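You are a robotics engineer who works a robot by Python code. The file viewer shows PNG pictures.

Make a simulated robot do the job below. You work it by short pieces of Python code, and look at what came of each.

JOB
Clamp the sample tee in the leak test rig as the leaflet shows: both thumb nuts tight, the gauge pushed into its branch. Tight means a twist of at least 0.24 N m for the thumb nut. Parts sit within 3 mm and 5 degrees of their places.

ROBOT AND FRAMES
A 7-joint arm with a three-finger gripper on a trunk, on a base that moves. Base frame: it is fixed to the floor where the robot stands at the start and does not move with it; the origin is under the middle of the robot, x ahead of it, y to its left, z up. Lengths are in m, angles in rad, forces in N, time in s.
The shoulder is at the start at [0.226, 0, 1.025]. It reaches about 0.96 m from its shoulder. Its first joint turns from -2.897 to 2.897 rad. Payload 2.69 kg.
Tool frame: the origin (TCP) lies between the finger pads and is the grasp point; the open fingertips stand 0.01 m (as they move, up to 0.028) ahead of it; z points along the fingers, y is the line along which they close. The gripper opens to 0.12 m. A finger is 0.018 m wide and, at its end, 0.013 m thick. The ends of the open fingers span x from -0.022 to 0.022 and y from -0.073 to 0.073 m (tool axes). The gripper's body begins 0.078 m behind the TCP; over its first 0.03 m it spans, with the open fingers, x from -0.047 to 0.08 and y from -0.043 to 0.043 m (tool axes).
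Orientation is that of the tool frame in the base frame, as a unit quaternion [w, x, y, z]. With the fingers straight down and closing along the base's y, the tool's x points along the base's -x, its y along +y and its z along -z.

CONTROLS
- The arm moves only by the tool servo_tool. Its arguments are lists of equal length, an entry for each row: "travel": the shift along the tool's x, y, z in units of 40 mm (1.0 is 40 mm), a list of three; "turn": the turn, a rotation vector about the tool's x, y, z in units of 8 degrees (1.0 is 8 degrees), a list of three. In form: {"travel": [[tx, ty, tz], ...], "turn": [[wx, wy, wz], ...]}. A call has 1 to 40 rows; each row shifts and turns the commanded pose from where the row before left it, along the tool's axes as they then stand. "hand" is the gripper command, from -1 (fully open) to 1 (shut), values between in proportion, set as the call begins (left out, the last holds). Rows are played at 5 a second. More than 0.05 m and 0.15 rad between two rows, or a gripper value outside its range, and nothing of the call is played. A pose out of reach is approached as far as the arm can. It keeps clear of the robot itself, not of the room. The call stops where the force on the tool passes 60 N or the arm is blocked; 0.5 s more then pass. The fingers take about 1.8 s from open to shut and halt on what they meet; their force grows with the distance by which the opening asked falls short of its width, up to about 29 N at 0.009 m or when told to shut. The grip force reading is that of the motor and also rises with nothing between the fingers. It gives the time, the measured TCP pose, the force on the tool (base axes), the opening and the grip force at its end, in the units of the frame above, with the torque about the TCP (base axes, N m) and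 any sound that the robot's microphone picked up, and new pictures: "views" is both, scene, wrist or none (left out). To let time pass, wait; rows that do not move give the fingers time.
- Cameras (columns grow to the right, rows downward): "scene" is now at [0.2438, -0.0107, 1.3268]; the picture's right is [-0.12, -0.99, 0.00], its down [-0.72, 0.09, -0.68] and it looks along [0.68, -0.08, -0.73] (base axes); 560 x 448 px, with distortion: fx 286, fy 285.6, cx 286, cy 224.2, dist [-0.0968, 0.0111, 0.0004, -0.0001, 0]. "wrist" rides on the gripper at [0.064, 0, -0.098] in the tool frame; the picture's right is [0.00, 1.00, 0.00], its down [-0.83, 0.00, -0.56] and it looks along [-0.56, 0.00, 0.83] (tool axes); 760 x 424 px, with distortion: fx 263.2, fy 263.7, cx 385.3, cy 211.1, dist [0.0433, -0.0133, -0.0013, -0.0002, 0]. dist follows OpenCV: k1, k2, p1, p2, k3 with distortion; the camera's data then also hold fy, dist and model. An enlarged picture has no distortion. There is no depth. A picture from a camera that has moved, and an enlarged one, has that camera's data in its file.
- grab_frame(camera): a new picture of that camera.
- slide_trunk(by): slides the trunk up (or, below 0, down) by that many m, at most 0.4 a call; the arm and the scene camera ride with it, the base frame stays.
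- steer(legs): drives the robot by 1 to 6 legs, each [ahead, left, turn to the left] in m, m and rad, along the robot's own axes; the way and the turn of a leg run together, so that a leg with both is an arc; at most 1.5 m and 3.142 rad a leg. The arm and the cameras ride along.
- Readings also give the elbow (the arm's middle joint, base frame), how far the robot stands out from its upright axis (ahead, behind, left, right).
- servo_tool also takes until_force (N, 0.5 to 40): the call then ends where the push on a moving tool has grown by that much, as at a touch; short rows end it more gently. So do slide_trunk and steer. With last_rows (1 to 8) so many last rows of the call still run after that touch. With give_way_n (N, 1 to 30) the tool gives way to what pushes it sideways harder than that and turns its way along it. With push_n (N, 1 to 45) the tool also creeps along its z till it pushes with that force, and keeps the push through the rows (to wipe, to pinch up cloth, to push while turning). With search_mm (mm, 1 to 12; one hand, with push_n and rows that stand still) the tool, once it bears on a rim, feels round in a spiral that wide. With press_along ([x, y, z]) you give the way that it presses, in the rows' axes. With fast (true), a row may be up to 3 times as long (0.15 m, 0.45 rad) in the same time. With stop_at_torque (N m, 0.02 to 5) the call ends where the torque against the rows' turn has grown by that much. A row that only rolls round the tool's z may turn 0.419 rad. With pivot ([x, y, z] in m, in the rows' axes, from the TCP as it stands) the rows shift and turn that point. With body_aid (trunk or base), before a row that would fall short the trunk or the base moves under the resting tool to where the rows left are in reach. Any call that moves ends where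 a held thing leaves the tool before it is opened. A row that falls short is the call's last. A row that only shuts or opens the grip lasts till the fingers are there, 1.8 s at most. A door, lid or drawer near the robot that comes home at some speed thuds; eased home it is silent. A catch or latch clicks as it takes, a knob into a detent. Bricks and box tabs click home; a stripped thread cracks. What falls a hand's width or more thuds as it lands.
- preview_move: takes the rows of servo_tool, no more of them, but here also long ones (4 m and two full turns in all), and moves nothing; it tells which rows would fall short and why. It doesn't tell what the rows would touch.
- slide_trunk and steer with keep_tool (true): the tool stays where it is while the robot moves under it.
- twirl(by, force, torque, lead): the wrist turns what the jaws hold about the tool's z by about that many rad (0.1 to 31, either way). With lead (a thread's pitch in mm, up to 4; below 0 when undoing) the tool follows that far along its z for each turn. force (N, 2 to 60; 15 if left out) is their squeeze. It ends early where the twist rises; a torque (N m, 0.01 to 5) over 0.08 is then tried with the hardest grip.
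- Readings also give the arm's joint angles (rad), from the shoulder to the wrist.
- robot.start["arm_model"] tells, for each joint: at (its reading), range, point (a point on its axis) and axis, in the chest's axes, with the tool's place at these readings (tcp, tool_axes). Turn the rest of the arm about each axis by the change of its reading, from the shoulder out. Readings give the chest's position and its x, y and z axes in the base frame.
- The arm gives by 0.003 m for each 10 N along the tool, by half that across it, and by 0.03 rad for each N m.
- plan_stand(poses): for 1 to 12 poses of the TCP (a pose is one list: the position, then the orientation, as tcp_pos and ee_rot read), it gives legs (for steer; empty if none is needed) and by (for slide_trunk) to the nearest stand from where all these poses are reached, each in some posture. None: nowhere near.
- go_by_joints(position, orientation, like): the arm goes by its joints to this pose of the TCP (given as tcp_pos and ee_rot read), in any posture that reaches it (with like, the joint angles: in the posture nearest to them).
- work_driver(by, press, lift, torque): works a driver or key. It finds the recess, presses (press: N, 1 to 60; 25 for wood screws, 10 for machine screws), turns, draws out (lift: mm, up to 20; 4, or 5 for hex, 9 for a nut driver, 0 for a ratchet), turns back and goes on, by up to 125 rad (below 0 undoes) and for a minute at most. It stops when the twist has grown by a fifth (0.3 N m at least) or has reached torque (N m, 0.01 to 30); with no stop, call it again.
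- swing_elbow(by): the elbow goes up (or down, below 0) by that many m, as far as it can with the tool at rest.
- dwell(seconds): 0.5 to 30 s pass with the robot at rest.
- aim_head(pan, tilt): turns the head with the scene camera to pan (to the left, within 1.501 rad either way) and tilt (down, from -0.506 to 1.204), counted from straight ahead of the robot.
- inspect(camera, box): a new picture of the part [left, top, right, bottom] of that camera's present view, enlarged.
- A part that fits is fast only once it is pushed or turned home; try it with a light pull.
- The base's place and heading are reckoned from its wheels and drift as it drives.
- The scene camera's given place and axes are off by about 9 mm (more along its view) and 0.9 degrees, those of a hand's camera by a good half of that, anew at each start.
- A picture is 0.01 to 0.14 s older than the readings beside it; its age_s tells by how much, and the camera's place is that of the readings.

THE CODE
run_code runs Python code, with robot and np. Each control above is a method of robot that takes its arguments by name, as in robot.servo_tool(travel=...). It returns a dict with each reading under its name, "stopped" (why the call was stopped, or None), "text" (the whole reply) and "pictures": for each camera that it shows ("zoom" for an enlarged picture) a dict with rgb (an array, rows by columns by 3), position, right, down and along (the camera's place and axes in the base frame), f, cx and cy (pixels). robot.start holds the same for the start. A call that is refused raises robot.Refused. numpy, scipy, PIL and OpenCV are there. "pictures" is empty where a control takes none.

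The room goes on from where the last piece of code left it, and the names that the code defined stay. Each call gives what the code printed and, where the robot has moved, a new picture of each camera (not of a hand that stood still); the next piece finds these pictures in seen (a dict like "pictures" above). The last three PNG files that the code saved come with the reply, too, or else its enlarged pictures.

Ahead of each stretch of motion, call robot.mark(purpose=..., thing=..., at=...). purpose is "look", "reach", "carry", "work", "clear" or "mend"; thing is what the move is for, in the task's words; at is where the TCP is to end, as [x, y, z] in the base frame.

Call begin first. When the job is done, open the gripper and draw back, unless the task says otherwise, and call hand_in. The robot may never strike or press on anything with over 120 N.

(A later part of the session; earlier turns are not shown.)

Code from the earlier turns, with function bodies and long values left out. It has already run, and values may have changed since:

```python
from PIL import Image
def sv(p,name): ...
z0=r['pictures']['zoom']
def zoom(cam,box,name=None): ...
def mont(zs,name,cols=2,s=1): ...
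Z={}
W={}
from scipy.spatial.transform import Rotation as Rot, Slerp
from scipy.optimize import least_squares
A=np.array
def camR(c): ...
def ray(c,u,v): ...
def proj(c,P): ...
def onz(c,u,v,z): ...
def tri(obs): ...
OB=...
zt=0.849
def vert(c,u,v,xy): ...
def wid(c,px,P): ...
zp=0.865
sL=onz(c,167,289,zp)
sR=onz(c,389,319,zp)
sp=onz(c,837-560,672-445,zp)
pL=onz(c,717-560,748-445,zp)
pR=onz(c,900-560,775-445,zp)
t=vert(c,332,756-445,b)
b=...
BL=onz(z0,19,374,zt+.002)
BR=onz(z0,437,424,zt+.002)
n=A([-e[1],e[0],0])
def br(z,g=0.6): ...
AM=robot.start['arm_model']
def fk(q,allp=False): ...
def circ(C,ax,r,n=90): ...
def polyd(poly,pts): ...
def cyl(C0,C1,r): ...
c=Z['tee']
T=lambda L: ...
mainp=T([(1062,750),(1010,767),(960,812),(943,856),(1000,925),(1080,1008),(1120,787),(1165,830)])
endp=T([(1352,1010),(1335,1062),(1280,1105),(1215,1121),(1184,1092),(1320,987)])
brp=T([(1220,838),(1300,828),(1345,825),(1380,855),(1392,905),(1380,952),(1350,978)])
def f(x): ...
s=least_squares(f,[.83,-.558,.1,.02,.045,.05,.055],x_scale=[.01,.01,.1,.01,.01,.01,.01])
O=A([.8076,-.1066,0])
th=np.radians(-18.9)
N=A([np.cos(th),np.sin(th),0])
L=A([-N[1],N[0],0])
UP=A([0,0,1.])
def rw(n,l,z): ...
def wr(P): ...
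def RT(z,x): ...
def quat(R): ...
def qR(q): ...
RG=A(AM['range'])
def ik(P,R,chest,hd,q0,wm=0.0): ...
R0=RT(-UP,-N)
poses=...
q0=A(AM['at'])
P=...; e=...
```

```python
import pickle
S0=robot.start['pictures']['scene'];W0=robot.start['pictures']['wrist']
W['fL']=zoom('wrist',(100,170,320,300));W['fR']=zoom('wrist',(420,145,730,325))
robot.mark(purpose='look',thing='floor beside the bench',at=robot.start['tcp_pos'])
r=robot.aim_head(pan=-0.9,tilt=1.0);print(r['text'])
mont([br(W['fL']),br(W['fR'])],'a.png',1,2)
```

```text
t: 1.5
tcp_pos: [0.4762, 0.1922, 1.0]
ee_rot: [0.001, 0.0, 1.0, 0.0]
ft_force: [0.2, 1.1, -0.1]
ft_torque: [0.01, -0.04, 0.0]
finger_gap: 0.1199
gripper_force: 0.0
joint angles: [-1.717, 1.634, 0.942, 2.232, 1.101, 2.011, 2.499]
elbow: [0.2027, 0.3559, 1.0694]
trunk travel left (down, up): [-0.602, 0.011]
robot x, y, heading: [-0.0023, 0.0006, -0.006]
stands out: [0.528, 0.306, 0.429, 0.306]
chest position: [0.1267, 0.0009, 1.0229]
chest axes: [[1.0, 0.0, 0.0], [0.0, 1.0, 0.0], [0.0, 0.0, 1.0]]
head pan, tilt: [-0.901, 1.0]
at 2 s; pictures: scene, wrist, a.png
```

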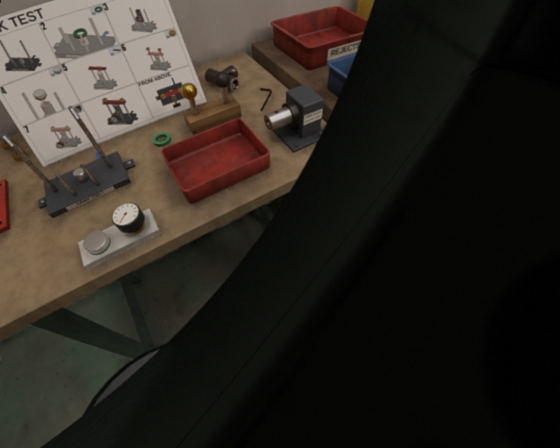

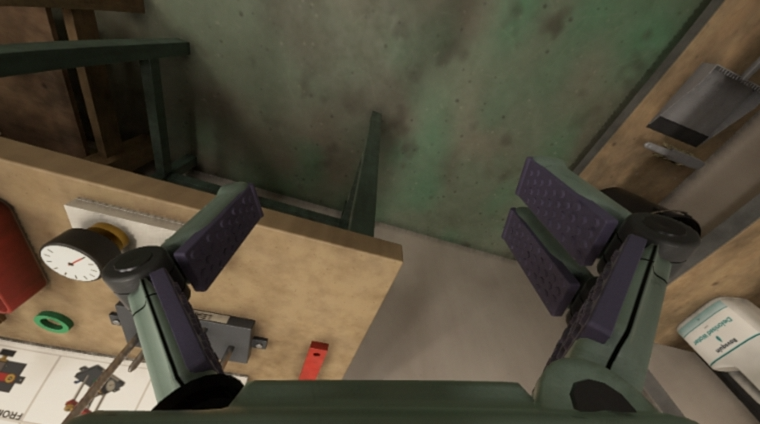

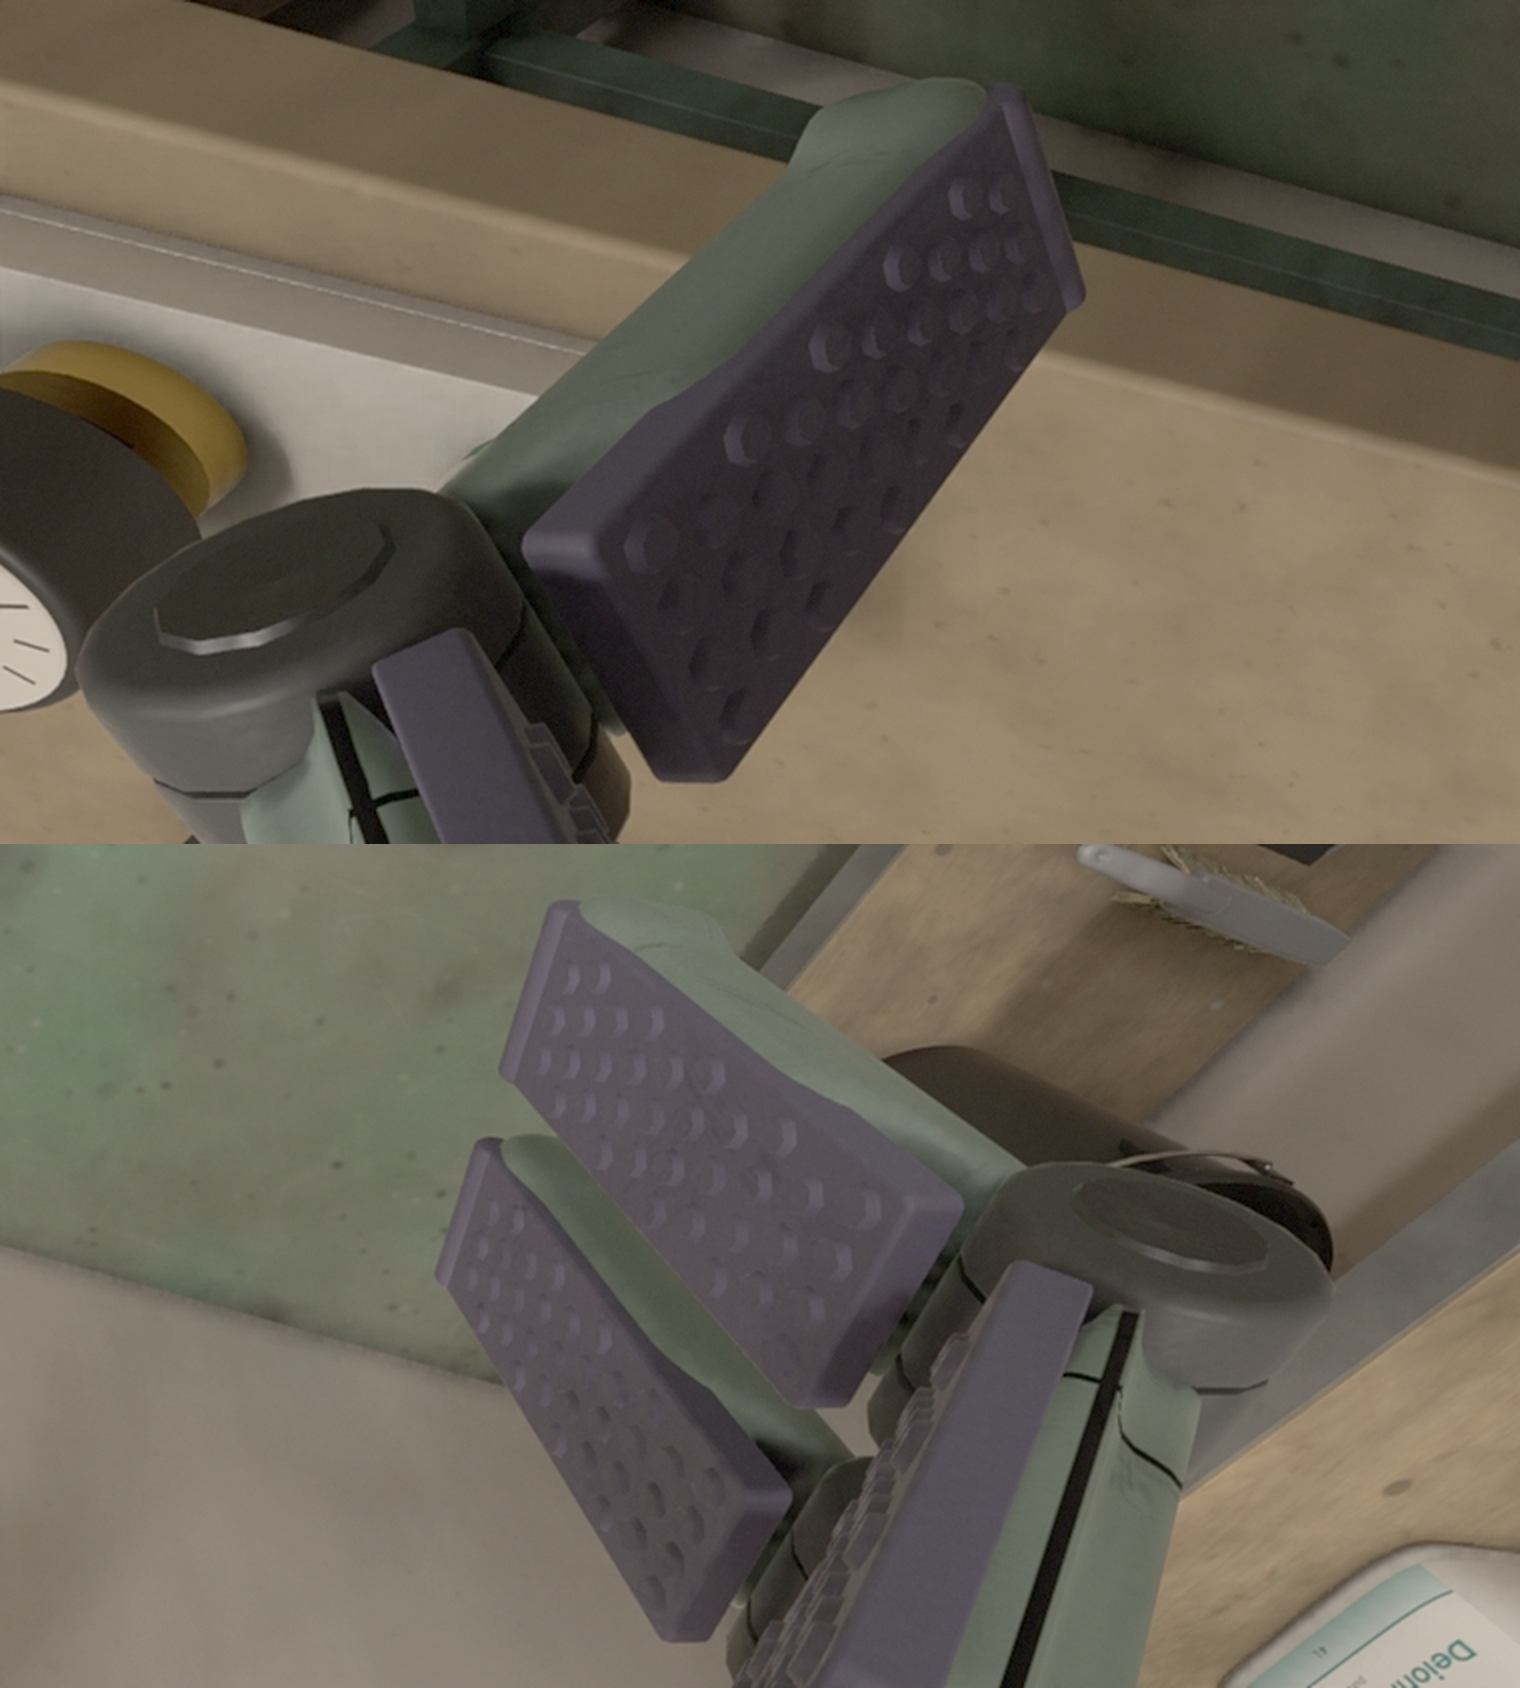

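```python
S1=seen['scene']
st0=dict(P=A(robot.start['tcp_pos']),R=qR(robot.start['ee_rot']))
def toolcam(c,st):
    d=dict(c);d['position']=st['R'].T@(c['position']-st['P'])
    for k in('right','down','along'):d[k]=st['R'].T@c[k]
    return d
def onplane(c,u,v,P,n):
    o,d=ray(c,u,v);return o+d*((A(P)-o)@A(n))/(d@A(n))
cL=toolcam(W['fL'],st0);cR=toolcam(W['fR'],st0);print(cL['position'],camR(cL))
FL=[(1022,92),(1085,297),(595,555),(727,778)];FR=[(551,906),(499,1072),(912,1205),(800,1405),(478,1143),(436,1277),(750,1498),(665,1638)]
for p in FL:print(onplane(cL,p[0]/2,p[1]/2,[0,-.06,0],[0,1,0]))
for p in FR:print(onplane(cR,p[0]/2,(p[1]-844)/2,[0,.06,0],[0,1,0]))
print('knuckle',onplane(cL,275/2,585/2,[.011,0,0],[1,0,0]),onplane(cL,80/2,660/2,[.009,0,0],[1,0,0]))
cw=toolcam(W0,st0);print('root',onplane(cw,200,396,[.011,0,0],[1,0,0]),onplane(cw,243,385,[.011,0,0],[1,0,0]),onplane(cw,603,396,[.024,0,0],[1,0,0]))
print('leg',onz(S0,435,420,0),wr(onz(S0,435,420,0)))
c=Z['red'];b=onz(c,1019-560,331,zt+.008);b=onz(c,982-560,324,zt+.008);t=vert(c,1025-560,249,b);print('spare',wr(b),wr(t),[wr(onz(c,p[0]-560,p[1],t[2])) for p in[(997,179),(1072,187),(1113,257)]])
c=Z['red'];b=onz(c,822-560,329,zt);t=vert(c,845-560,298,b);print('tray',wr(t),[wr(onz(c,p[0]-560,p[1],t[2])) for p in[(595,145),(812,171),(587,260)]])
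a=A([np.cos(.077),np.sin(.077),0]);al=np.radians(30)
poses={'ring':(rw(.036,-.192,.876),R0),'ringup':(rw(.0,-.1,1.07),R0),'spigup':(rw(0,0,1.07),R0),'spig':(rw(0,0,.893),R0),'teeNear':(A([.79,-.562,.886]),RT(a*np.sin(al)-UP*np.cos(al),-a)),
'plRup':(rw(-.03,-.018,1.06),RT(-np.sin(al)*UP+np.cos(al)*L,UP)),'plR':(rw(0,-.018,.97),RT(-np.sin(al)*UP+np.cos(al)*L,UP)),'plRback':(rw(0,-.11,1.03),RT(-np.sin(al)*UP+np.cos(al)*L,UP)),'plug':(rw(-.196,.005,.895),R0)}
for S in[(-.46,-.42),(-.44,-.45)]:
    hd=-.15;ch=rw(S[0],S[1],1.025)-.1*A([np.cos(hd),np.sin(hd),0]);print(S,ch-.127*A([np.cos(hd),np.sin(hd),0]))
    for k,(P,R) in poses.items():
        q,e,el=ik(P,R,ch,hd,q0,.05);print(k,q.round(2),round(e,4),wr(el).round(2))
```

```text
[ 0.0645  0.0002 -0.0985] [[ 0.0058 -0.8318 -0.5549]
 [ 1.      0.0045  0.0038]
 [-0.0006 -0.5549  0.8318]]
[ 0.0066 -0.06    0.0101]
[-0.0112 -0.06    0.0102]
[ 0.0076 -0.06   -0.0384]
[-0.0088 -0.06   -0.0379]
[0.0213 0.06   0.007 ]
[0.0041 0.06   0.0068]
[ 0.0222  0.06   -0.04  ]
[ 0.0061  0.06   -0.0401]
[-0.004   0.06    0.0065]
[-0.0213  0.06    0.0064]
[-0.0026  0.06   -0.0403]
[-0.0188  0.06   -0.04  ]
knuckle [ 0.011  -0.0691 -0.0439] [ 0.009  -0.0765 -0.0464]
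root [ 0.011 -0.032 -0.077] [ 0.011  -0.0253 -0.0754] [ 0.024   0.0296 -0.0821]
leg [ 0.3222 -0.6292  0.    ] [-0.2899 -0.6516  0.    ]
spare [-0.1617 -0.4885  0.857 ] [-0.1507 -0.4768  0.9348] [array([-0.075 , -0.484 ,  0.9348]), array([-0.0726, -0.5387,  0.9348]), array([-0.1459, -0.5359,  0.9348])]
tray [-0.1862 -0.3664  0.8904] [array([-0.0477, -0.1775,  0.8904]), array([-0.0428, -0.3692,  0.8904]), array([-0.1893, -0.1729,  0.8904])]
(-0.46, -0.42) [ 0.0119 -0.321   1.025 ]
ring [-1.05  1.64  1.42  1.6   1.5   1.72  2.76] 0.0 [-0.31 -0.09  1.05]
ringup [-1.09  1.86  1.18  1.28  1.39  2.01  3.  ] 0.0083 [-0.33 -0.1   1.14]
spigup [-1.13  1.8   1.12  1.2   1.57  1.99  3.  ] 0.0564 [-0.34 -0.09  1.12]
spig [-1.23  1.68  1.44  1.39  1.57  1.69  3.  ] 0.0398 [-0.37 -0.07  1.07]
teeNear [-0.61  1.57  1.4   1.84  2.05  1.66  1.74] 0.0 [-0.18 -0.19  1.03]
plRup [-0.94  2.16  2.18  2.1   2.33  1.92  3.  ] 0.2191 [-0.3  -0.15  1.21]
plR [-0.68  2.16  2.57  1.98  2.32  1.69  3.  ] 0.1755 [-0.24 -0.19  1.2 ]
plRback [-0.78  2.16  2.09  2.12  2.06  2.01  3.  ] 0.1907 [-0.26 -0.19  1.21]
plug [-1.69  1.55  1.29  1.86  1.57  1.86  3.  ] 0.0402 [-0.53 -0.07  1.03]
(-0.44, -0.45) [ 0.0211 -0.3559  1.025 ]
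ring [-1.13  1.63  1.41  1.62  1.5   1.73  2.82] 0.0 [-0.31 -0.11  1.05]
ringup [-1.16  1.84  1.15  1.32  1.41  2.01  3.  ] 0.0189 [-0.33 -0.12  1.14]
spigup [-1.2   1.8   1.13  1.22  1.57  1.96  3.  ] 0.068 [-0.34 -0.12  1.12]
spig [-1.29  1.7   1.46  1.41  1.57  1.65  3.  ] 0.0509 [-0.37 -0.1   1.07]
teeNear [-0.7   1.55  1.39  1.93  2.04  1.67  1.76] 0.0 [-0.18 -0.19  1.03]
plRup [-0.99  2.16  2.25  2.09  2.43  1.87  3.  ] 0.2219 [-0.29 -0.17  1.21]
plR [-0.76  2.16  2.57  2.    2.4   1.66  3.  ] 0.1766 [-0.24 -0.21  1.2 ]
plRback [-0.83  2.16  2.13  2.15  2.12  2.    3.  ] 0.1939 [-0.25 -0.2   1.21]
plug [-1.74  1.61  1.33  1.84  1.57  1.8   3.  ] 0.056 [-0.53 -0.1   1.05]
at 2 s; pictures: none, as the robot has not moved
```

```python
ST=dict(P=st0['P'].copy(),R=st0['R'].copy(),r=robot.start)
def upd(r,pr=True):
    ST['P']=A(r['tcp_pos']);ST['R']=qR(r['ee_rot']);ST['r']=r
    if pr:
        print('t',r['t'],'stop',r['stopped'],'P',ST['P'],'rig',wr(ST['P']),'q',r['ee_rot'],'\n  F',r['ft_force'],'T',r['ft_torque'],'gap',r['finger_gap'],r['gripper_force'],'J',r['joint angles'],'ch',r['chest position'])
        known=set(robot.start)
        ex={k:v for k,v in r.items() if k not in known}
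        if ex:print('  ',ex)
    return r
def rows_of(poses,P=None,R=None):
    P=ST['P'] if P is None else P;R=ST['R'] if R is None else R;tr=[];tu=[]
    for p,r in poses:
        tr.append((R.T@(p-P)/.04).tolist());tu.append((Rot.from_matrix(R.T@r).as_rotvec()/np.radians(8)).tolist());P,R=p,r
    return dict(travel=tr,turn=tu)
def path(wps,v=.18,w=.6,rad=.05,P=None,R=None,ease=True):
    Ps=[ST['P'] if P is None else P];Rs=[ST['R'] if R is None else R]
    for wp in wps:
        if isinstance(wp,tuple):Ps.append(A(wp[0],float));Rs.append(wp[1])
        else:Ps.append(A(wp,float));Rs.append(None)
    if Rs[-1] is None:Rs[-1]=[r for r in Rs if r is not None][-1]
    Ps=A(Ps);ln=np.maximum(np.linalg.norm(np.diff(Ps,axis=0),axis=1),1e-6);s=np.r_[0,np.cumsum(ln)]
    u=np.linspace(0,s[-1],600);X=np.stack([np.interp(u,s,Ps[:,i]) for i in range(3)],1)
    for i in range(1,len(Ps)-1):
        d=min(rad,ln[i-1]/2,ln[i]/2);m=abs(u-s[i])<d;t=((u[m]-s[i]+d)/(2*d))[:,None]
        a=Ps[i]+(Ps[i-1]-Ps[i])*d/ln[i-1];b=Ps[i]+(Ps[i+1]-Ps[i])*d/ln[i];X[m]=(1-t)**2*a+2*t*(1-t)*Ps[i]+t*t*b
    k=[i for i,r in enumerate(Rs) if r is not None];sl=Slerp(s[k],Rot.from_matrix([Rs[i] for i in k]));RR=sl(u)
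    dt=np.maximum(np.linalg.norm(np.diff(X,axis=0),axis=1)/v,(RR[:-1].inv()*RR[1:]).magnitude()/w);tt=np.r_[0,np.cumsum(dt+1e-9)]
    n=1
    while True:
        wt=np.minimum(1,np.minimum(np.arange(1,n+1),np.arange(n,0,-1))/2.5) if ease else np.ones(n)
        if wt.sum()*.2>=tt[-1]:break
        n+=1
    uu=np.clip(np.interp(np.cumsum(wt)/wt.sum()*tt[-1],tt,u),0,s[-1])
    return [(A([np.interp(x,u,X[:,i]) for i in range(3)]),sl(x).as_matrix()) for x in uu]
def go(wps,v=.18,w=.6,rad=.05,ease=True,prev=False,**kw):
    ps=path(wps,v,w,rad,ease=ease);rs=rows_of(ps)
    if prev:
        r=robot.preview_move(**rs);print(len(ps),'rows:',r['text']);return r
    assert len(ps)<=40,len(ps)
    return upd(robot.servo_tool(**rs,**kw))
def hg(gap):return float(np.clip(1-2*gap/.12,-1,1))
def grip(h,n=1,**kw):return upd(robot.servo_tool(travel=[[0,0,0]]*n,turn=[[0,0,0]]*n,hand=h,**kw))
def mark(p,t,at):robot.mark(purpose=p,thing=t,at=[float(x) for x in at])
_zoom=zoom
def zoom(cam,box,name=None):
    z=_zoom(cam,[float(b) for b in box],name);z['cam']=cam;z['st']=dict(ST);z['stand']=STAND;return z
STAND=0
def frame(cam):
    z=robot.grab_frame(camera=cam)['pictures'][cam];z['cam']=cam;z['st']=dict(ST);z['stand']=STAND;return z
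for d,cn in((Z,'scene'),(W,'wrist')):
    for z in d.values():z['cam']=cn;z['st']=dict(ST);z['stand']=0
Z1={'rig':zoom('scene',(0,100,145,220)),'hold':zoom('scene',(75,195,165,267)),'tee':zoom('scene',(170,55,250,120))}
mark('reach','green seal ring',rw(.036,-.192,.879))
upd(robot.aim_head(pan=-0.3,tilt=0.75),False)
go([(rw(-.2,-.12,1.0),R0),(rw(.036,-.192,.97),R0)],prev=True)
r=go([(rw(-.19,-.09,1.0),R0)],hand=hg(.066))
```

```text
19 rows: every row is in reach
t 5.8 stop None P [ 0.5979 -0.1303  1.0001] rig [-0.1907 -0.0903  1.0001] q [-0.002, 0.163, 0.987, 0.003] 
  F [-0.7, 0.6, 0.6] T [0.0, -0.02, 0.01] gap 0.0661 0.0 J [-0.782, 1.988, 1.239, 2.0, 1.052, 1.681, 2.155] ch [0.1266, 0.001, 1.0228]
   {"joints allow a turn about the tool's z of": [0.873, -5.236]}
at 6 s; pictures: scene, wrist, 035_zoom.png, 036_zoom.png, 037_zoom.png
```

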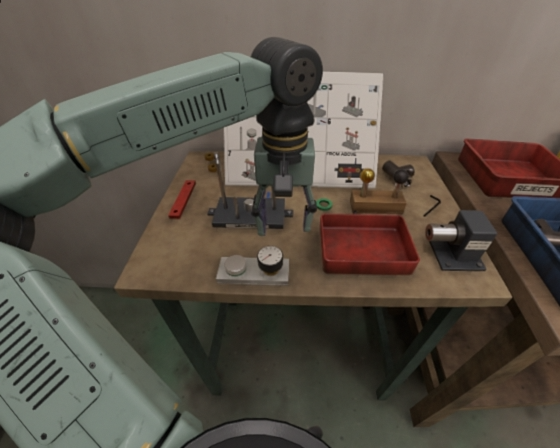

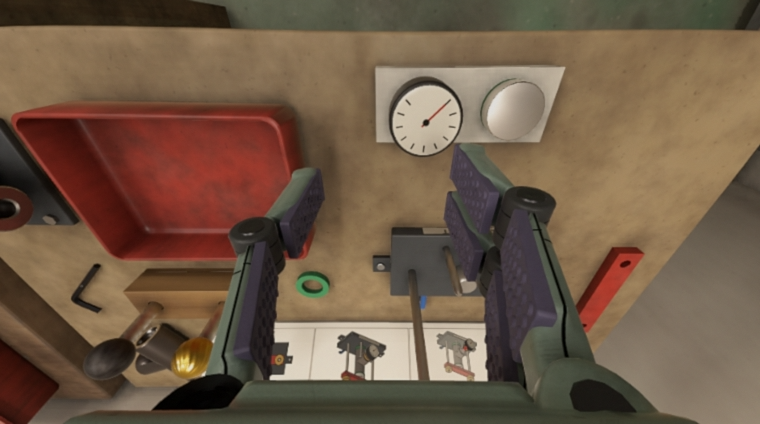

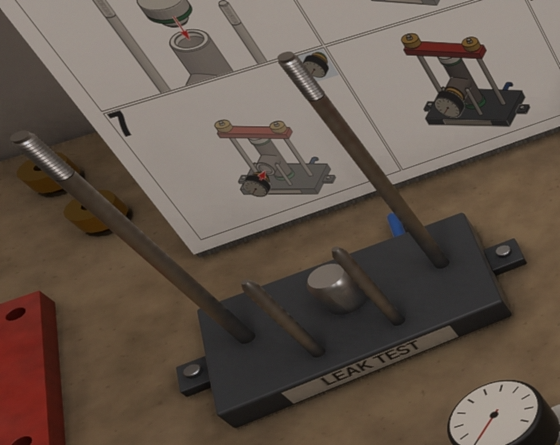

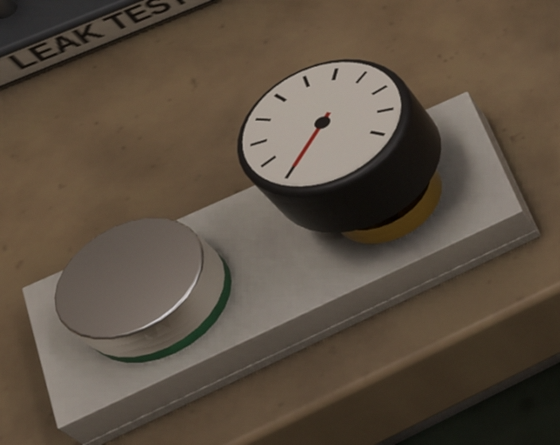

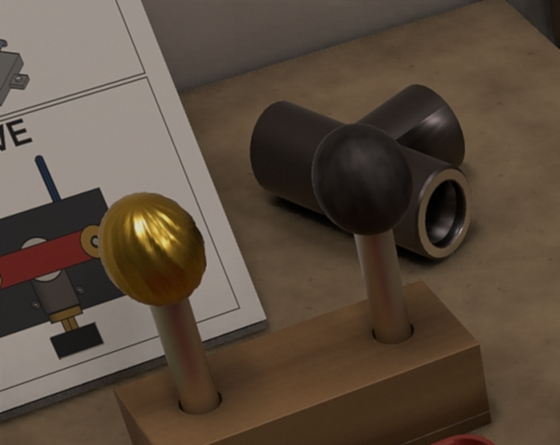

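```python
from PIL import ImageDraw
LM={k:tri(OB[k])[0] for k in OB}
LM.update(holdFL=A([.6106,.0051,.867]),holdBL=A([.6646,-.0135,.867]),holdBR=A([.6178,-.1494,.867]),barF=A([.9772,.04,.861]),spig=A([.8076,-.1066,.8871]),studL=A([.8282,-.0473,1.023]),studR=A([.7877,-.1646,1.0233]),pinL=A([.7797,-.0701,.93]),pinR=A([.7629,-.117,.93]),plug=A([.6237,-.0379,.885]),leafBL=BL,leafBR=BR)
def add(k,c,u,v):OB.setdefault(k,[]).append((c,u,v))
for k,p in dict(holdFL=(592,724),holdBL=(641,588),holdBR=(1085,659),plug=(727,638.5)).items():add(k,Z['hold'],p[0]-560,p[1]-445)
add('barF',Z['bar'],343,530-445);add('spig',Z['base'],839-560,608-445);add('studL',Z['nuts'],921-560,136);add('studR',Z['rig'],418,51);add('pinL',Z['base'],716-560,550-445);add('pinR',Z['base'],911-560,575-445)
CAL={'wrist':np.zeros(6),'scene':np.zeros(6)};SD={0:np.zeros(3)}  # SD: odometry->world correction of a stand (dx,dy,dth about O)
def sdT(s):
    R=Rot.from_euler('z',s[2]).as_matrix();return R,O-R@O+[s[0],s[1],0]
def cor(c,cal=None,sd=None):
    e=(cal or CAL)[c['cam']];R=camR(c);U,_,Vt=np.linalg.svd(R);R=U@Vt;d=dict(c);p=c['position']+R@e[:3];R=R@Rot.from_rotvec(e[3:]).as_matrix()
    Rs,ts=sdT((sd or SD)[c['stand']]);R=Rs@R;d['position']=Rs@p+ts;d['right'],d['down'],d['along']=R.T;return d
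def zat(cam,P,k=6,fr=None):
    fr=fr or frame(cam);u,v=proj(cor(fr),P)[0];H,Wd=fr['rgb'].shape[:2];w,h=Wd/k/2,H/k/2
    if not(0<u<Wd and 0<v<H):return None
    u=np.clip(u,w,Wd-w);v=np.clip(v,h,H-h);return zoom(cam,(u-w,v-h,u+w,v+h))
TL=[]
def tiles(spec,name='a.png',cols=5):
    TL.clear();ims=[]
    for cam,ks in spec.items():
        fr=frame(cam)
        for k in ks.split():
            h=75
            if ':' in k:k,h=k.split(':');h=int(h)
            z=zat(cam,LM[k],6 if h<=200 else 6*200/h,fr)
            if z is None:continue
            h=min(h,200);u,v=np.round(proj(cor(z),LM[k])[0]).astype(int)
            im=Image.fromarray(br(z,.7)).crop((u-h,v-h,u+h,v+h)).resize((300,300),Image.BICUBIC);ImageDraw.Draw(im).text((3,3),f'{len(TL)} {cam} {k}',fill=(255,255,0))
            ims.append(A(im));TL.append((k,z,u-h,v-h,2*h/300,(len(TL)%cols)*300,(len(TL)//cols)*300))
    mont(ims,name,cols)
def click(*pts):
    for x,y in pts:
        for k,z,u0,v0,s,x0,y0 in TL:
            if x0<=x<x0+300 and y0<=y<y0+300:add(k,z,u0+(x-x0+.5)*s-.5,v0+(y-y0+.5)*s-.5)
tiles({'wrist':'gauge holdFR holdFL holdBL holdBR scrR barN pinR ring:110 plug:220 spig','scene':'gauge holdFR holdFL holdBL scrL scrR barN barF studL ring leafBL leafBR'})
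Z['hand2']=zoom('scene',(235,120,335,240));W['f2']=zoom('wrist',(220,130,570,325));mont([br(Z['hand2']),br(W['f2'])],'b.png',1,2)
```

```text
at 6 s; pictures: a.png, b.png
```

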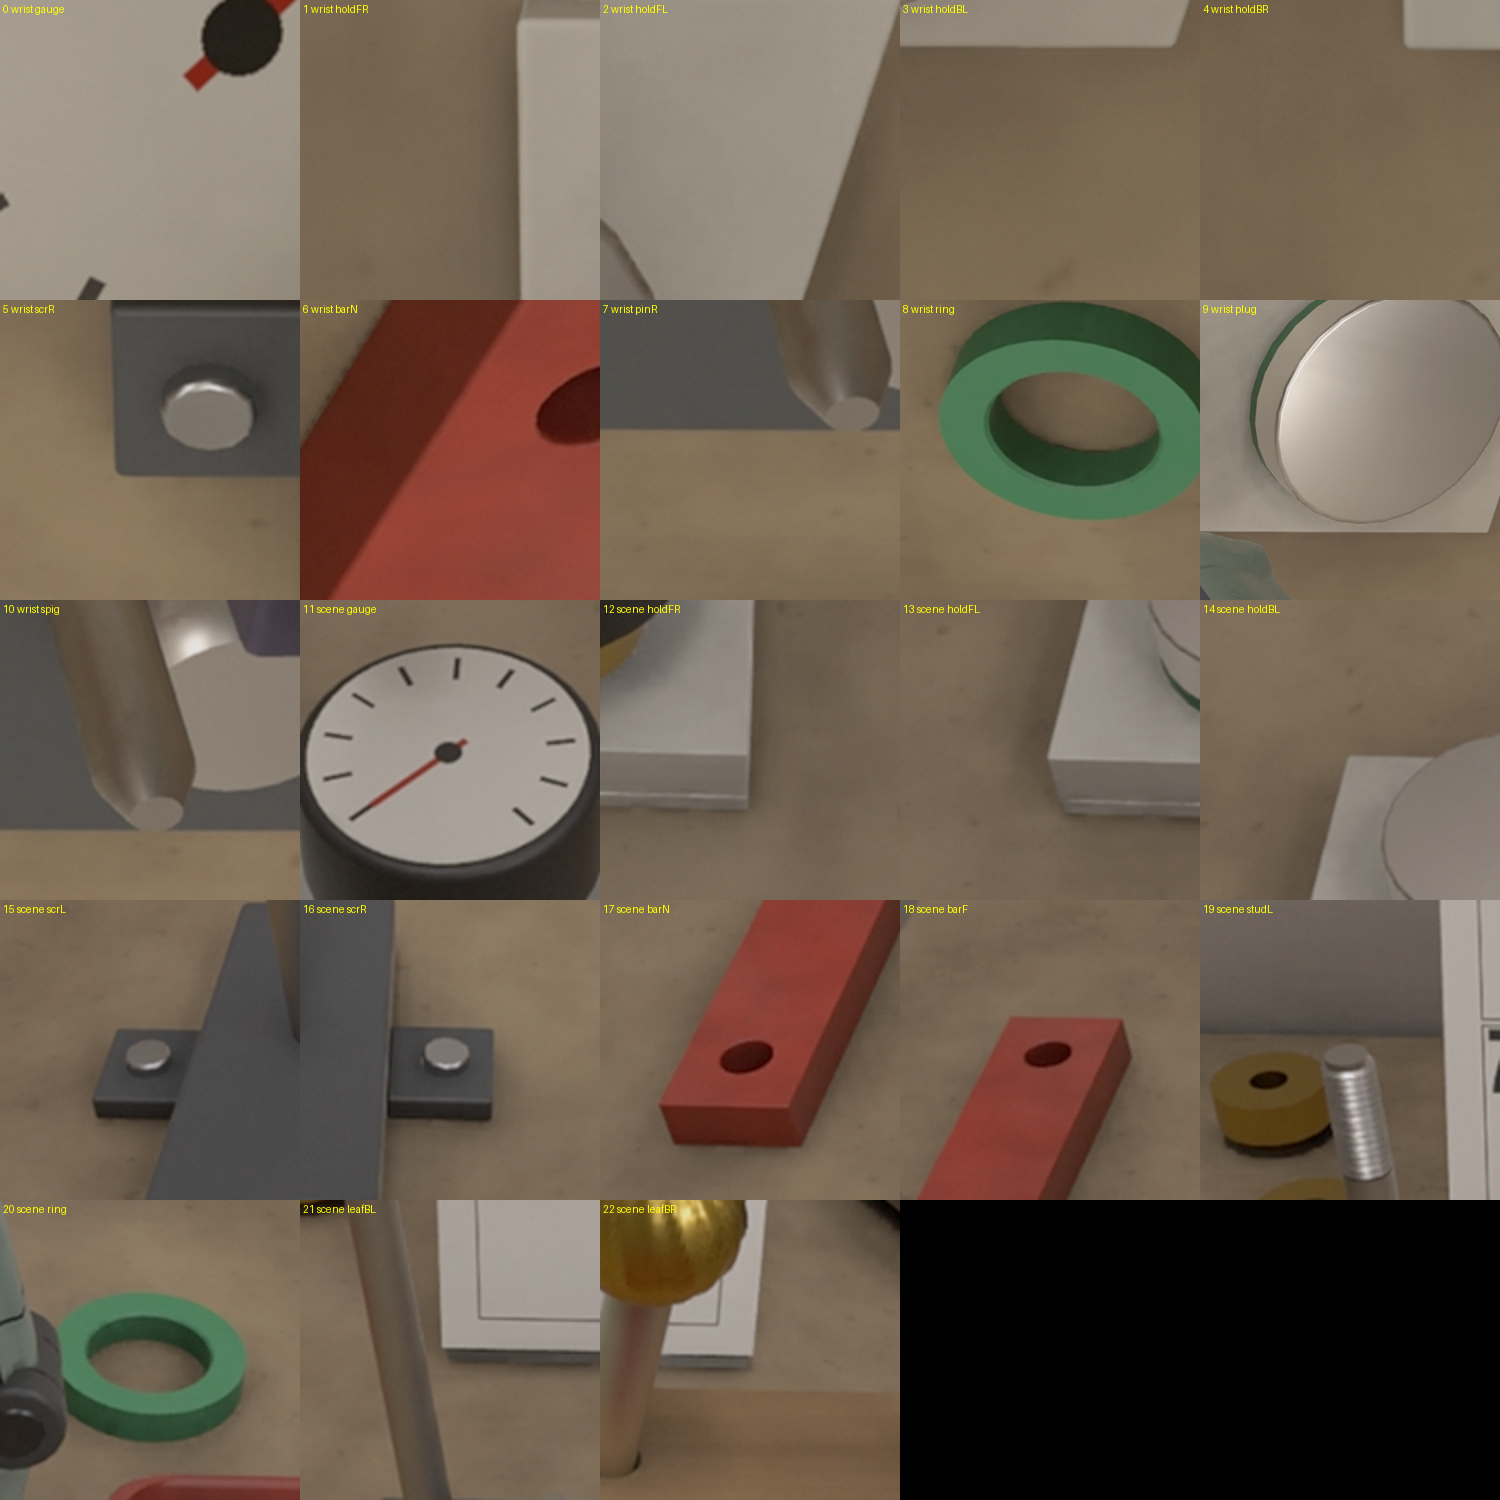

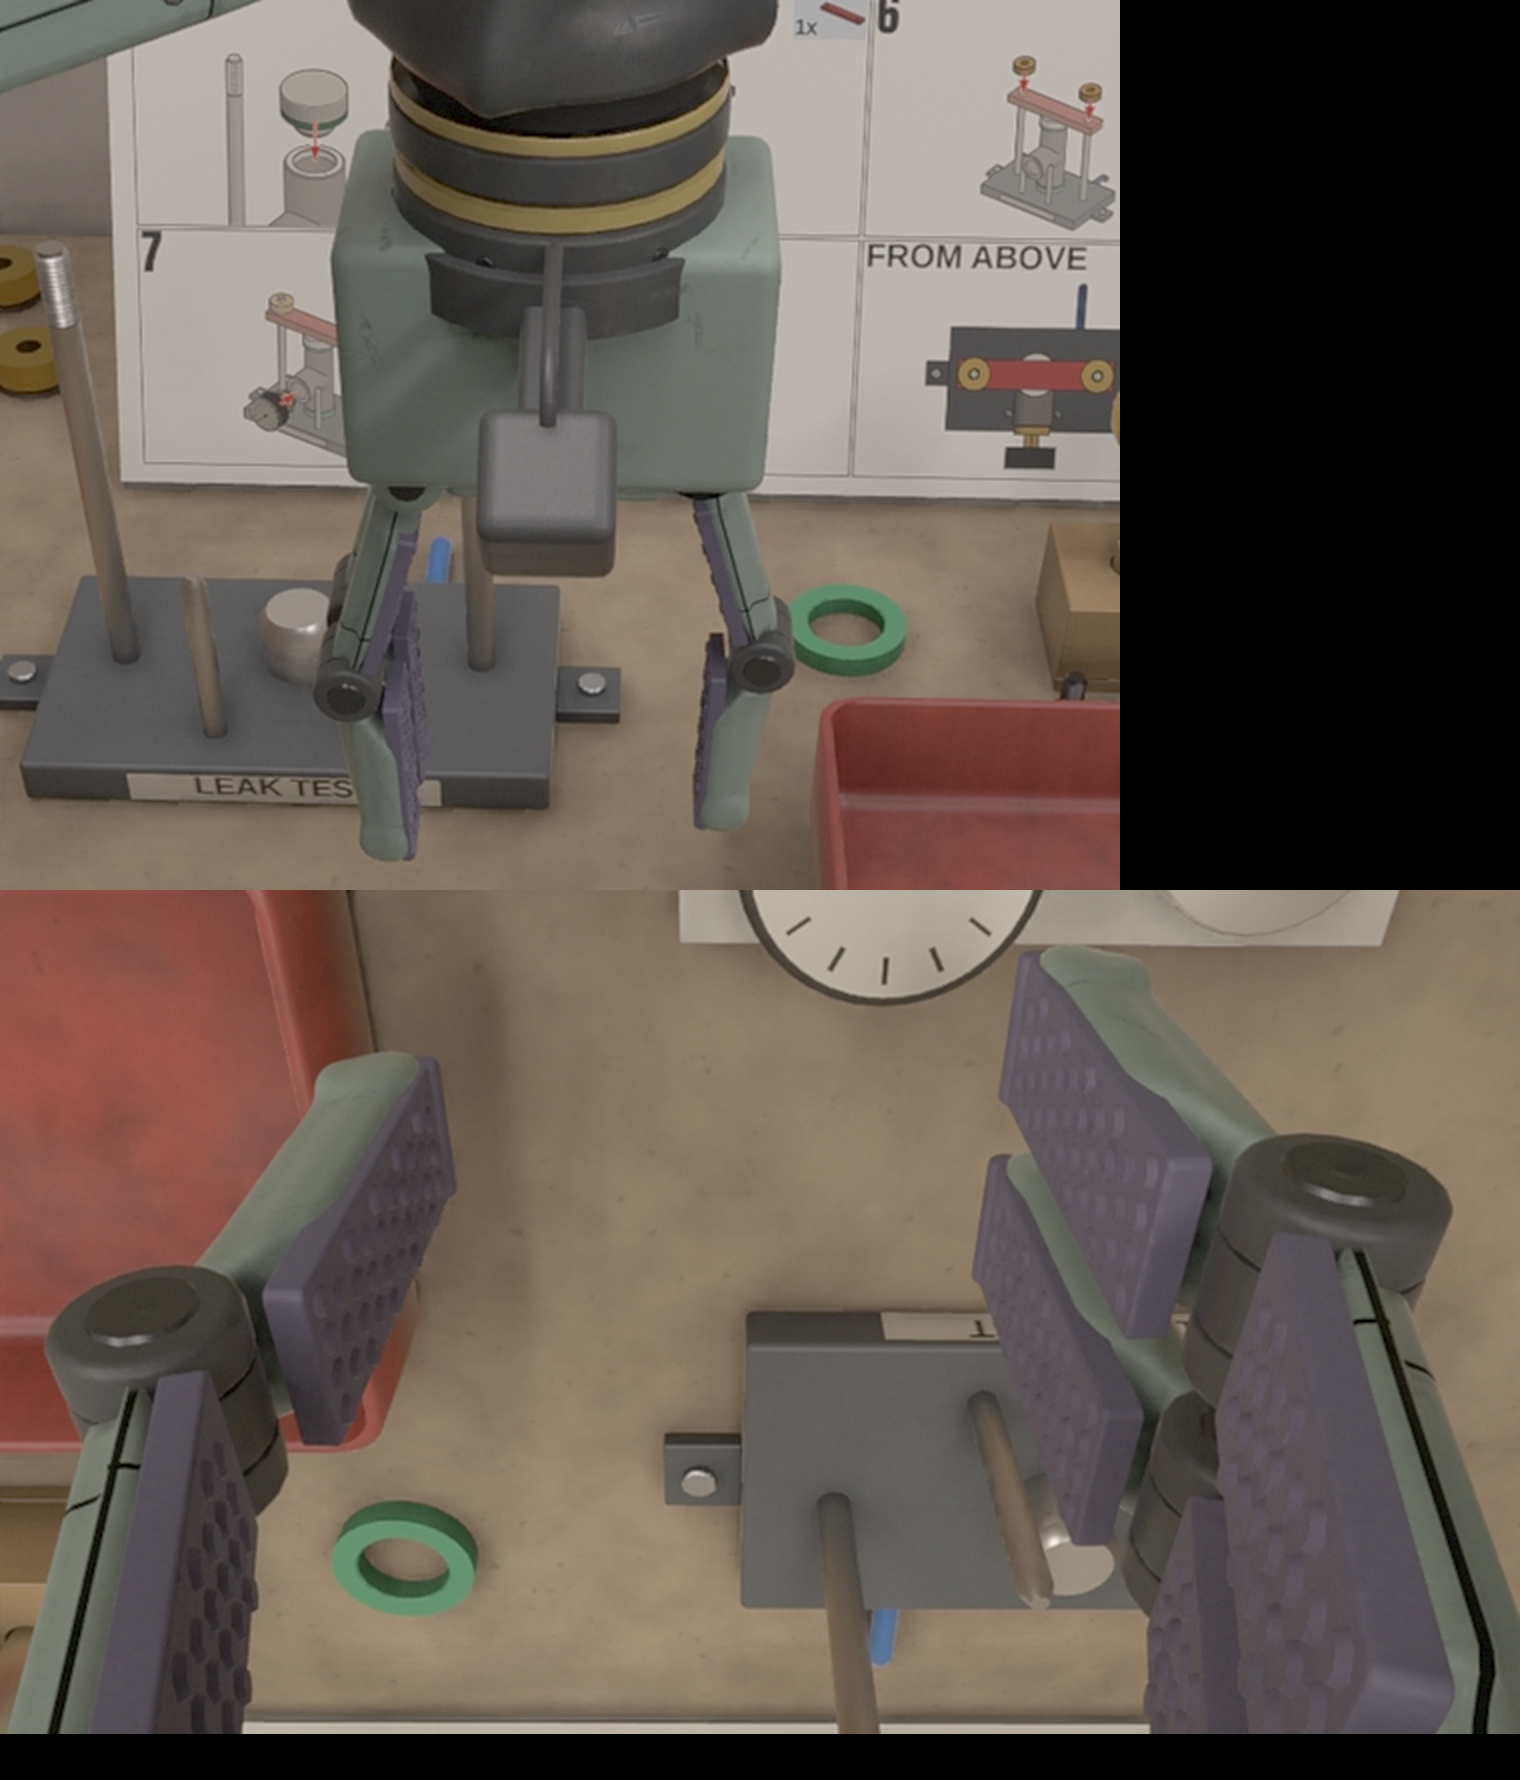

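```python
click((242,34),(516,19),(1174,45),(1404,47),(208,419),(852,413),(1074,428),(448,752),(750,754),(1047,758),(1348,756),(147,1053),(446,1051),(746,1056),(1047,1054),(1345,1056),(149,1354),(441,1348),(753,1356))
add('leafBL',Z['rig'],174,181);add('leafBR',Z['tee'],588-560,321);add('leafBR',Z1['tee'],268,322);add('leafBL',Z1['rig'],194,253)
for k,p in dict(scrL=(191,370),scrR=(503,250),studL=(22,137),studR=(287,58),barF=(15,314),gauge=(494,414)).items():add(k,Z1['rig'],*p)
for k,p in dict(gauge=(322,122),holdFR=(521,212),holdBR=(469,93),holdBL=(22,288),holdFL=(58,429),plug=(128.5,277)).items():add(k,Z1['hold'],*p)
# finger observations: (cam,u,v,finger(0 thumb,+1,-1),edge(+1,-1),kind)
FO=[]
for p,e,kd in zip(FL,(1,-1,1,-1),'ttrr'):FO.append((W['fL'],p[0]/2,p[1]/2,0,e,kd))
for p,fi,e,kd in zip(FR,(1,)*4+(-1,)*4,(1,-1)*4,'ttrrttrr'):FO.append((W['fR'],p[0]/2,(p[1]-844)/2,fi,e,kd))
for p,fi,e,kd in [((437,1060),0,1,'t'),((456,1191),0,-1,'t'),((1020,956),1,1,'t'),((1000,1099),1,-1,'t'),((989,1159),-1,1,'t'),((973,1276),-1,-1,'t'),((141,1307),0,1,'k'),((1345,1174),1,1,'k')]:FO.append((W['f2'],p[0]/2,(p[1]-890)/2,fi,e,kd))
for p,fi,e,kd in [((416,859),1,1,'t'),((694,828),0,1,'t'),((345,697),1,1,'k'),((761,668),0,1,'k')]:FO.append((Z['hand2'],p[0]/2,p[1]/2,fi,e,kd))
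FP=A([.0088,.0128,.01,.053,.0205,.047,.008,.009,.054,.0115,0.]);FP0=FP.copy();FPs=A([.0005,.0005,.0007,.003,.003,.002,.001,.002,.003,.002,.001])
def tipz(g,fp=None):
    fp=FP if fp is None else fp;return fp[2]+np.sqrt(fp[3]**2-(g/2-fp[4])**2)-np.sqrt(fp[3]**2-(.06-fp[4])**2)
def fpt(g,fi,e,kd,fp):
    s=-1 if fi==0 else 1;t=tipz(g,fp)
    if kd=='t':return A([fi*fp[1]+e*fp[0],s*(g/2+fp[10]),t])
    if kd=='r':return A([fi*fp[1]+e*fp[6],s*(g/2+fp[10]),t-fp[5]])
    return A([fi*fp[1]+fp[9],s*(g/2+fp[7]),t-fp[8]])
CONS=[lambda M:(M['scrL'][2]-M['scrR'][2])/.0002,lambda M:(M['barN'][2]-M['barF'][2])/.0002,lambda M:(M['studL'][2]-M['studR'][2])/.0002,lambda M:(M['pinL'][2]-M['pinR'][2])/.0002,lambda M:(M['leafBL'][2]-M['leafBR'][2])/.0002,lambda M:(M['leafBL'][2]-M['barNRb'][2]-.002)/.001,
 lambda M:A([M[k][2]-M['holdFR'][2] for k in('holdFL','holdBL','holdBR')])/.0002,
 lambda M:((M['scrL']+M['scrR'])/2-M['spig'])[:2]/.0003,lambda M:((M['studL']+M['studR'])/2-M['spig'])[:2]/.0002,
 lambda M:(np.linalg.norm(M['studL']-M['studR'])-np.linalg.norm(M['barN']-M['barF']))/.0003]
def ba(show=True):
    global FP
    ks=[k for k in OB if k in LM];sts=[s for s in SD if s!=0];ob=[(k,)+o for k in ks for o in OB[k]];al=[o[1:] for o in ob]+[o[:3] for o in FO]
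    key=lambda c:(c['cam'],tuple(np.round(c['position'],4)),tuple(np.round(c['along'],3)));vs=sorted({key(o[0]) for o in al})
    vi=A([vs.index(key(o[0])) for o in al]);ci=A([o[0]['cam']=='scene' for o in al]).astype(int);si=A([([0]+sts).index(o[0]['stand']) for o in al]);li=A([ks.index(o[0]) for o in ob])
    Rc=Rot.from_matrix([camR(o[0]) for o in al]);Pc=A([o[0]['position'] for o in al]);D=A([camR(o[0]).T@ray(*o)[1] for o in al]);D/=np.linalg.norm(D,axis=1)[:,None];n=len(ob);si[n:]=0
    L0=A([LM[k] for k in ks]);x0=np.r_[CAL['wrist'],CAL['scene'],FP,A([SD[s] for s in sts]).ravel(),L0.ravel(),np.zeros(6*len(vs))]
    def un(x):
        a,b,c,d,e=np.split(x,np.cumsum([12,len(FP),3*len(sts),L0.size]));return a.reshape(2,6),b,np.r_[np.zeros(3),c].reshape(-1,3),d.reshape(-1,3),e.reshape(-1,6)
    def f(x,raw=False):
        cal,fp,sd,Lm,ve=un(x);X=np.r_[Lm[li],[o[0]['st']['P']+o[0]['st']['R']@fpt(o[0]['st']['r']['finger_gap'],*o[3:],fp) for o in FO]]
        s=sd[si];X=Rot.from_rotvec(np.outer(-s[:,2],UP)).apply(X-O-np.c_[s[:,:2],0*s[:,0]])+O
        e=cal[ci]+ve[vi]*np.r_[np.ones(n),ci[n:]][:,None];q=Rot.from_rotvec(-e[:,3:]).apply(Rc.inv().apply(X-Pc)-e[:,:3]);d=np.linalg.norm(q,axis=1)[:,None]
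        er=np.cross(q/d,D)
        if raw:return np.linalg.norm(er*d,axis=1)*1000
        sg=np.sqrt(.0008**2+(np.r_[np.full(n,.00015),np.full(len(FO),.0004)][:,None]/d)**2);M=dict(zip(ks,Lm))
        return np.r_[(er/sg).ravel(),(cal/A([[.004]*3+[.008]*3,[.008]*3+[.014]*3])).ravel(),(fp-FP0)/FPs,(sd[1:]/.05).ravel(),((Lm-L0)/.03).ravel(),(ve/A([.0003]*3+[.001]*3)).ravel(),np.hstack([c(M) for c in CONS])]
    s=least_squares(f,x0,x_scale=.001,loss='soft_l1',f_scale=2.);cal,FP,sd,Lm,ve=un(s.x);CAL['wrist'],CAL['scene']=cal
    for i,k in enumerate(sts):SD[k]=sd[i+1]
    LM.update(zip(ks,Lm));er=f(s.x,True);sg=un(np.sqrt(np.diag(np.linalg.inv(s.jac.T@s.jac))))
    print('cost',round(s.cost,1),'cal',cal*1000,'\nsd',sd[1:]*1000,'ve max',abs(ve).max(0)*1000)
    if show is True:print('sig',sg[0]*1000,'\nFP',FP*1000,'fing',er[n:].round(1))
    for i,k in enumerate(ks):
        if show is True or k in show.split() or er[:n][li==i].max()>1.5:print(k,wr(Lm[i]),(sg[3][i]*1000).round(1),er[:n][li==i].round(1))
ba()
tiles({'wrist':'holdFL barN plug:260 barNRb barNRt spig'})
```

```text
cost 60.8 cal [[ 0.6758 -1.4251  1.7827  2.7839 -8.9232  1.6373]
 [-4.5689  2.4191  3.3739 -2.4373  1.2408  0.9801]] 
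sd [] ve max [0.1735 0.2974 0.1783 1.5309 0.2695 0.7431]
sig [[0.3011 0.5102 0.9068 2.6147 1.9012 1.3021]
 [0.855  1.3357 1.1701 2.4782 1.6986 1.6853]] 
FP [ 8.7521 12.7462  9.9415 54.2426 23.4435 46.2019  8.1322 12.5616 48.7788  9.1683 -0.1776] fing [0.6 0.5 0.4 0.4 0.2 0.1 1.3 1.2 0.2 0.2 1.4 1.2 0.5 0.5 1.2 0.9 1.1 0.9 0.3 0.6 1.2 1.4 0.5 0.5]
gauge [-0.2053 -0.0632  0.9161] [0.6 0.3 1.1] [0.3 0.2 0.  0.1 0.5 0. ]
holdFR [-0.2333 -0.0982  0.8729] [0.7 0.4 1.2] [0.3 0.2 0.2 0.2 0.5]
ring [ 0.0163 -0.1851  0.8653] [1.7 1.2 1.8] [0.1 0.4 0.1 0.1]
scrR [-0.0189 -0.0965  0.8656] [1.3 0.7 1.5] [0.4 0.3 0.2 0.2 0.1]
scrL [-0.0182  0.0988  0.8656] [1.5 0.6 1.5] [0.1 0.2 0.2 0.2]
barN [-0.0289  0.1887  0.8687] [2.1 0.7 1.8] [0.1 0.2 0.3]
rigFL [-0.0705  0.0862  0.8706] [1.8 0.8 1.6] [1.1 0.5]
barNRb [-0.0443  0.1751  0.857 ] [2.2 0.7 1.9] [0. 0.]
barNRt [-0.0433  0.1748  0.868 ] [2.3 0.7 1.9] [0.5 0.2]
holdFL [-0.2326  0.0423  0.8729] [0.9 0.5 1.2] [0.1 0.1 0.1]
holdBL [-0.1767  0.0421  0.8729] [0.9 0.5 1.2] [0.1 0.  0.2 0.2]
holdBR [-0.1775 -0.0985  0.8729] [0.8 0.4 1.2] [0.4 0.1 0.6]
plug [-0.2058  0.007   0.8899] [4.4 0.5 4.9] [0. 0.]
barF [0.0916 0.1883 0.8687] [2.4 0.9 1.8] [0.2 0.1 0.1]
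spig [-0.0185  0.0012  0.8944] [1.4 0.6 1.6] [0.6]
studL [-0.0186  0.0615  1.0262] [1.6 0.6 1.2] [0.3 0.4 0.2]
studR [-0.0185 -0.059   1.0262] [1.5 0.7 1.2] [0.6 0.6]
pinL [-0.0562  0.0252  0.9367] [3.5 0.8 2.6] [0.]
pinR [-0.0559 -0.0226  0.9367] [3.2 0.5 2.6] [0.3 0.1]
leafBL [0.1029 0.0877 0.8591] [2.9 0.9 2.1] [0.6 0.6 0.9]
leafBR [ 0.0998 -0.3373  0.8591] [2.4 2.  2.1] [0.2 0.1 0.3]
at 6 s; pictures: a.png
```

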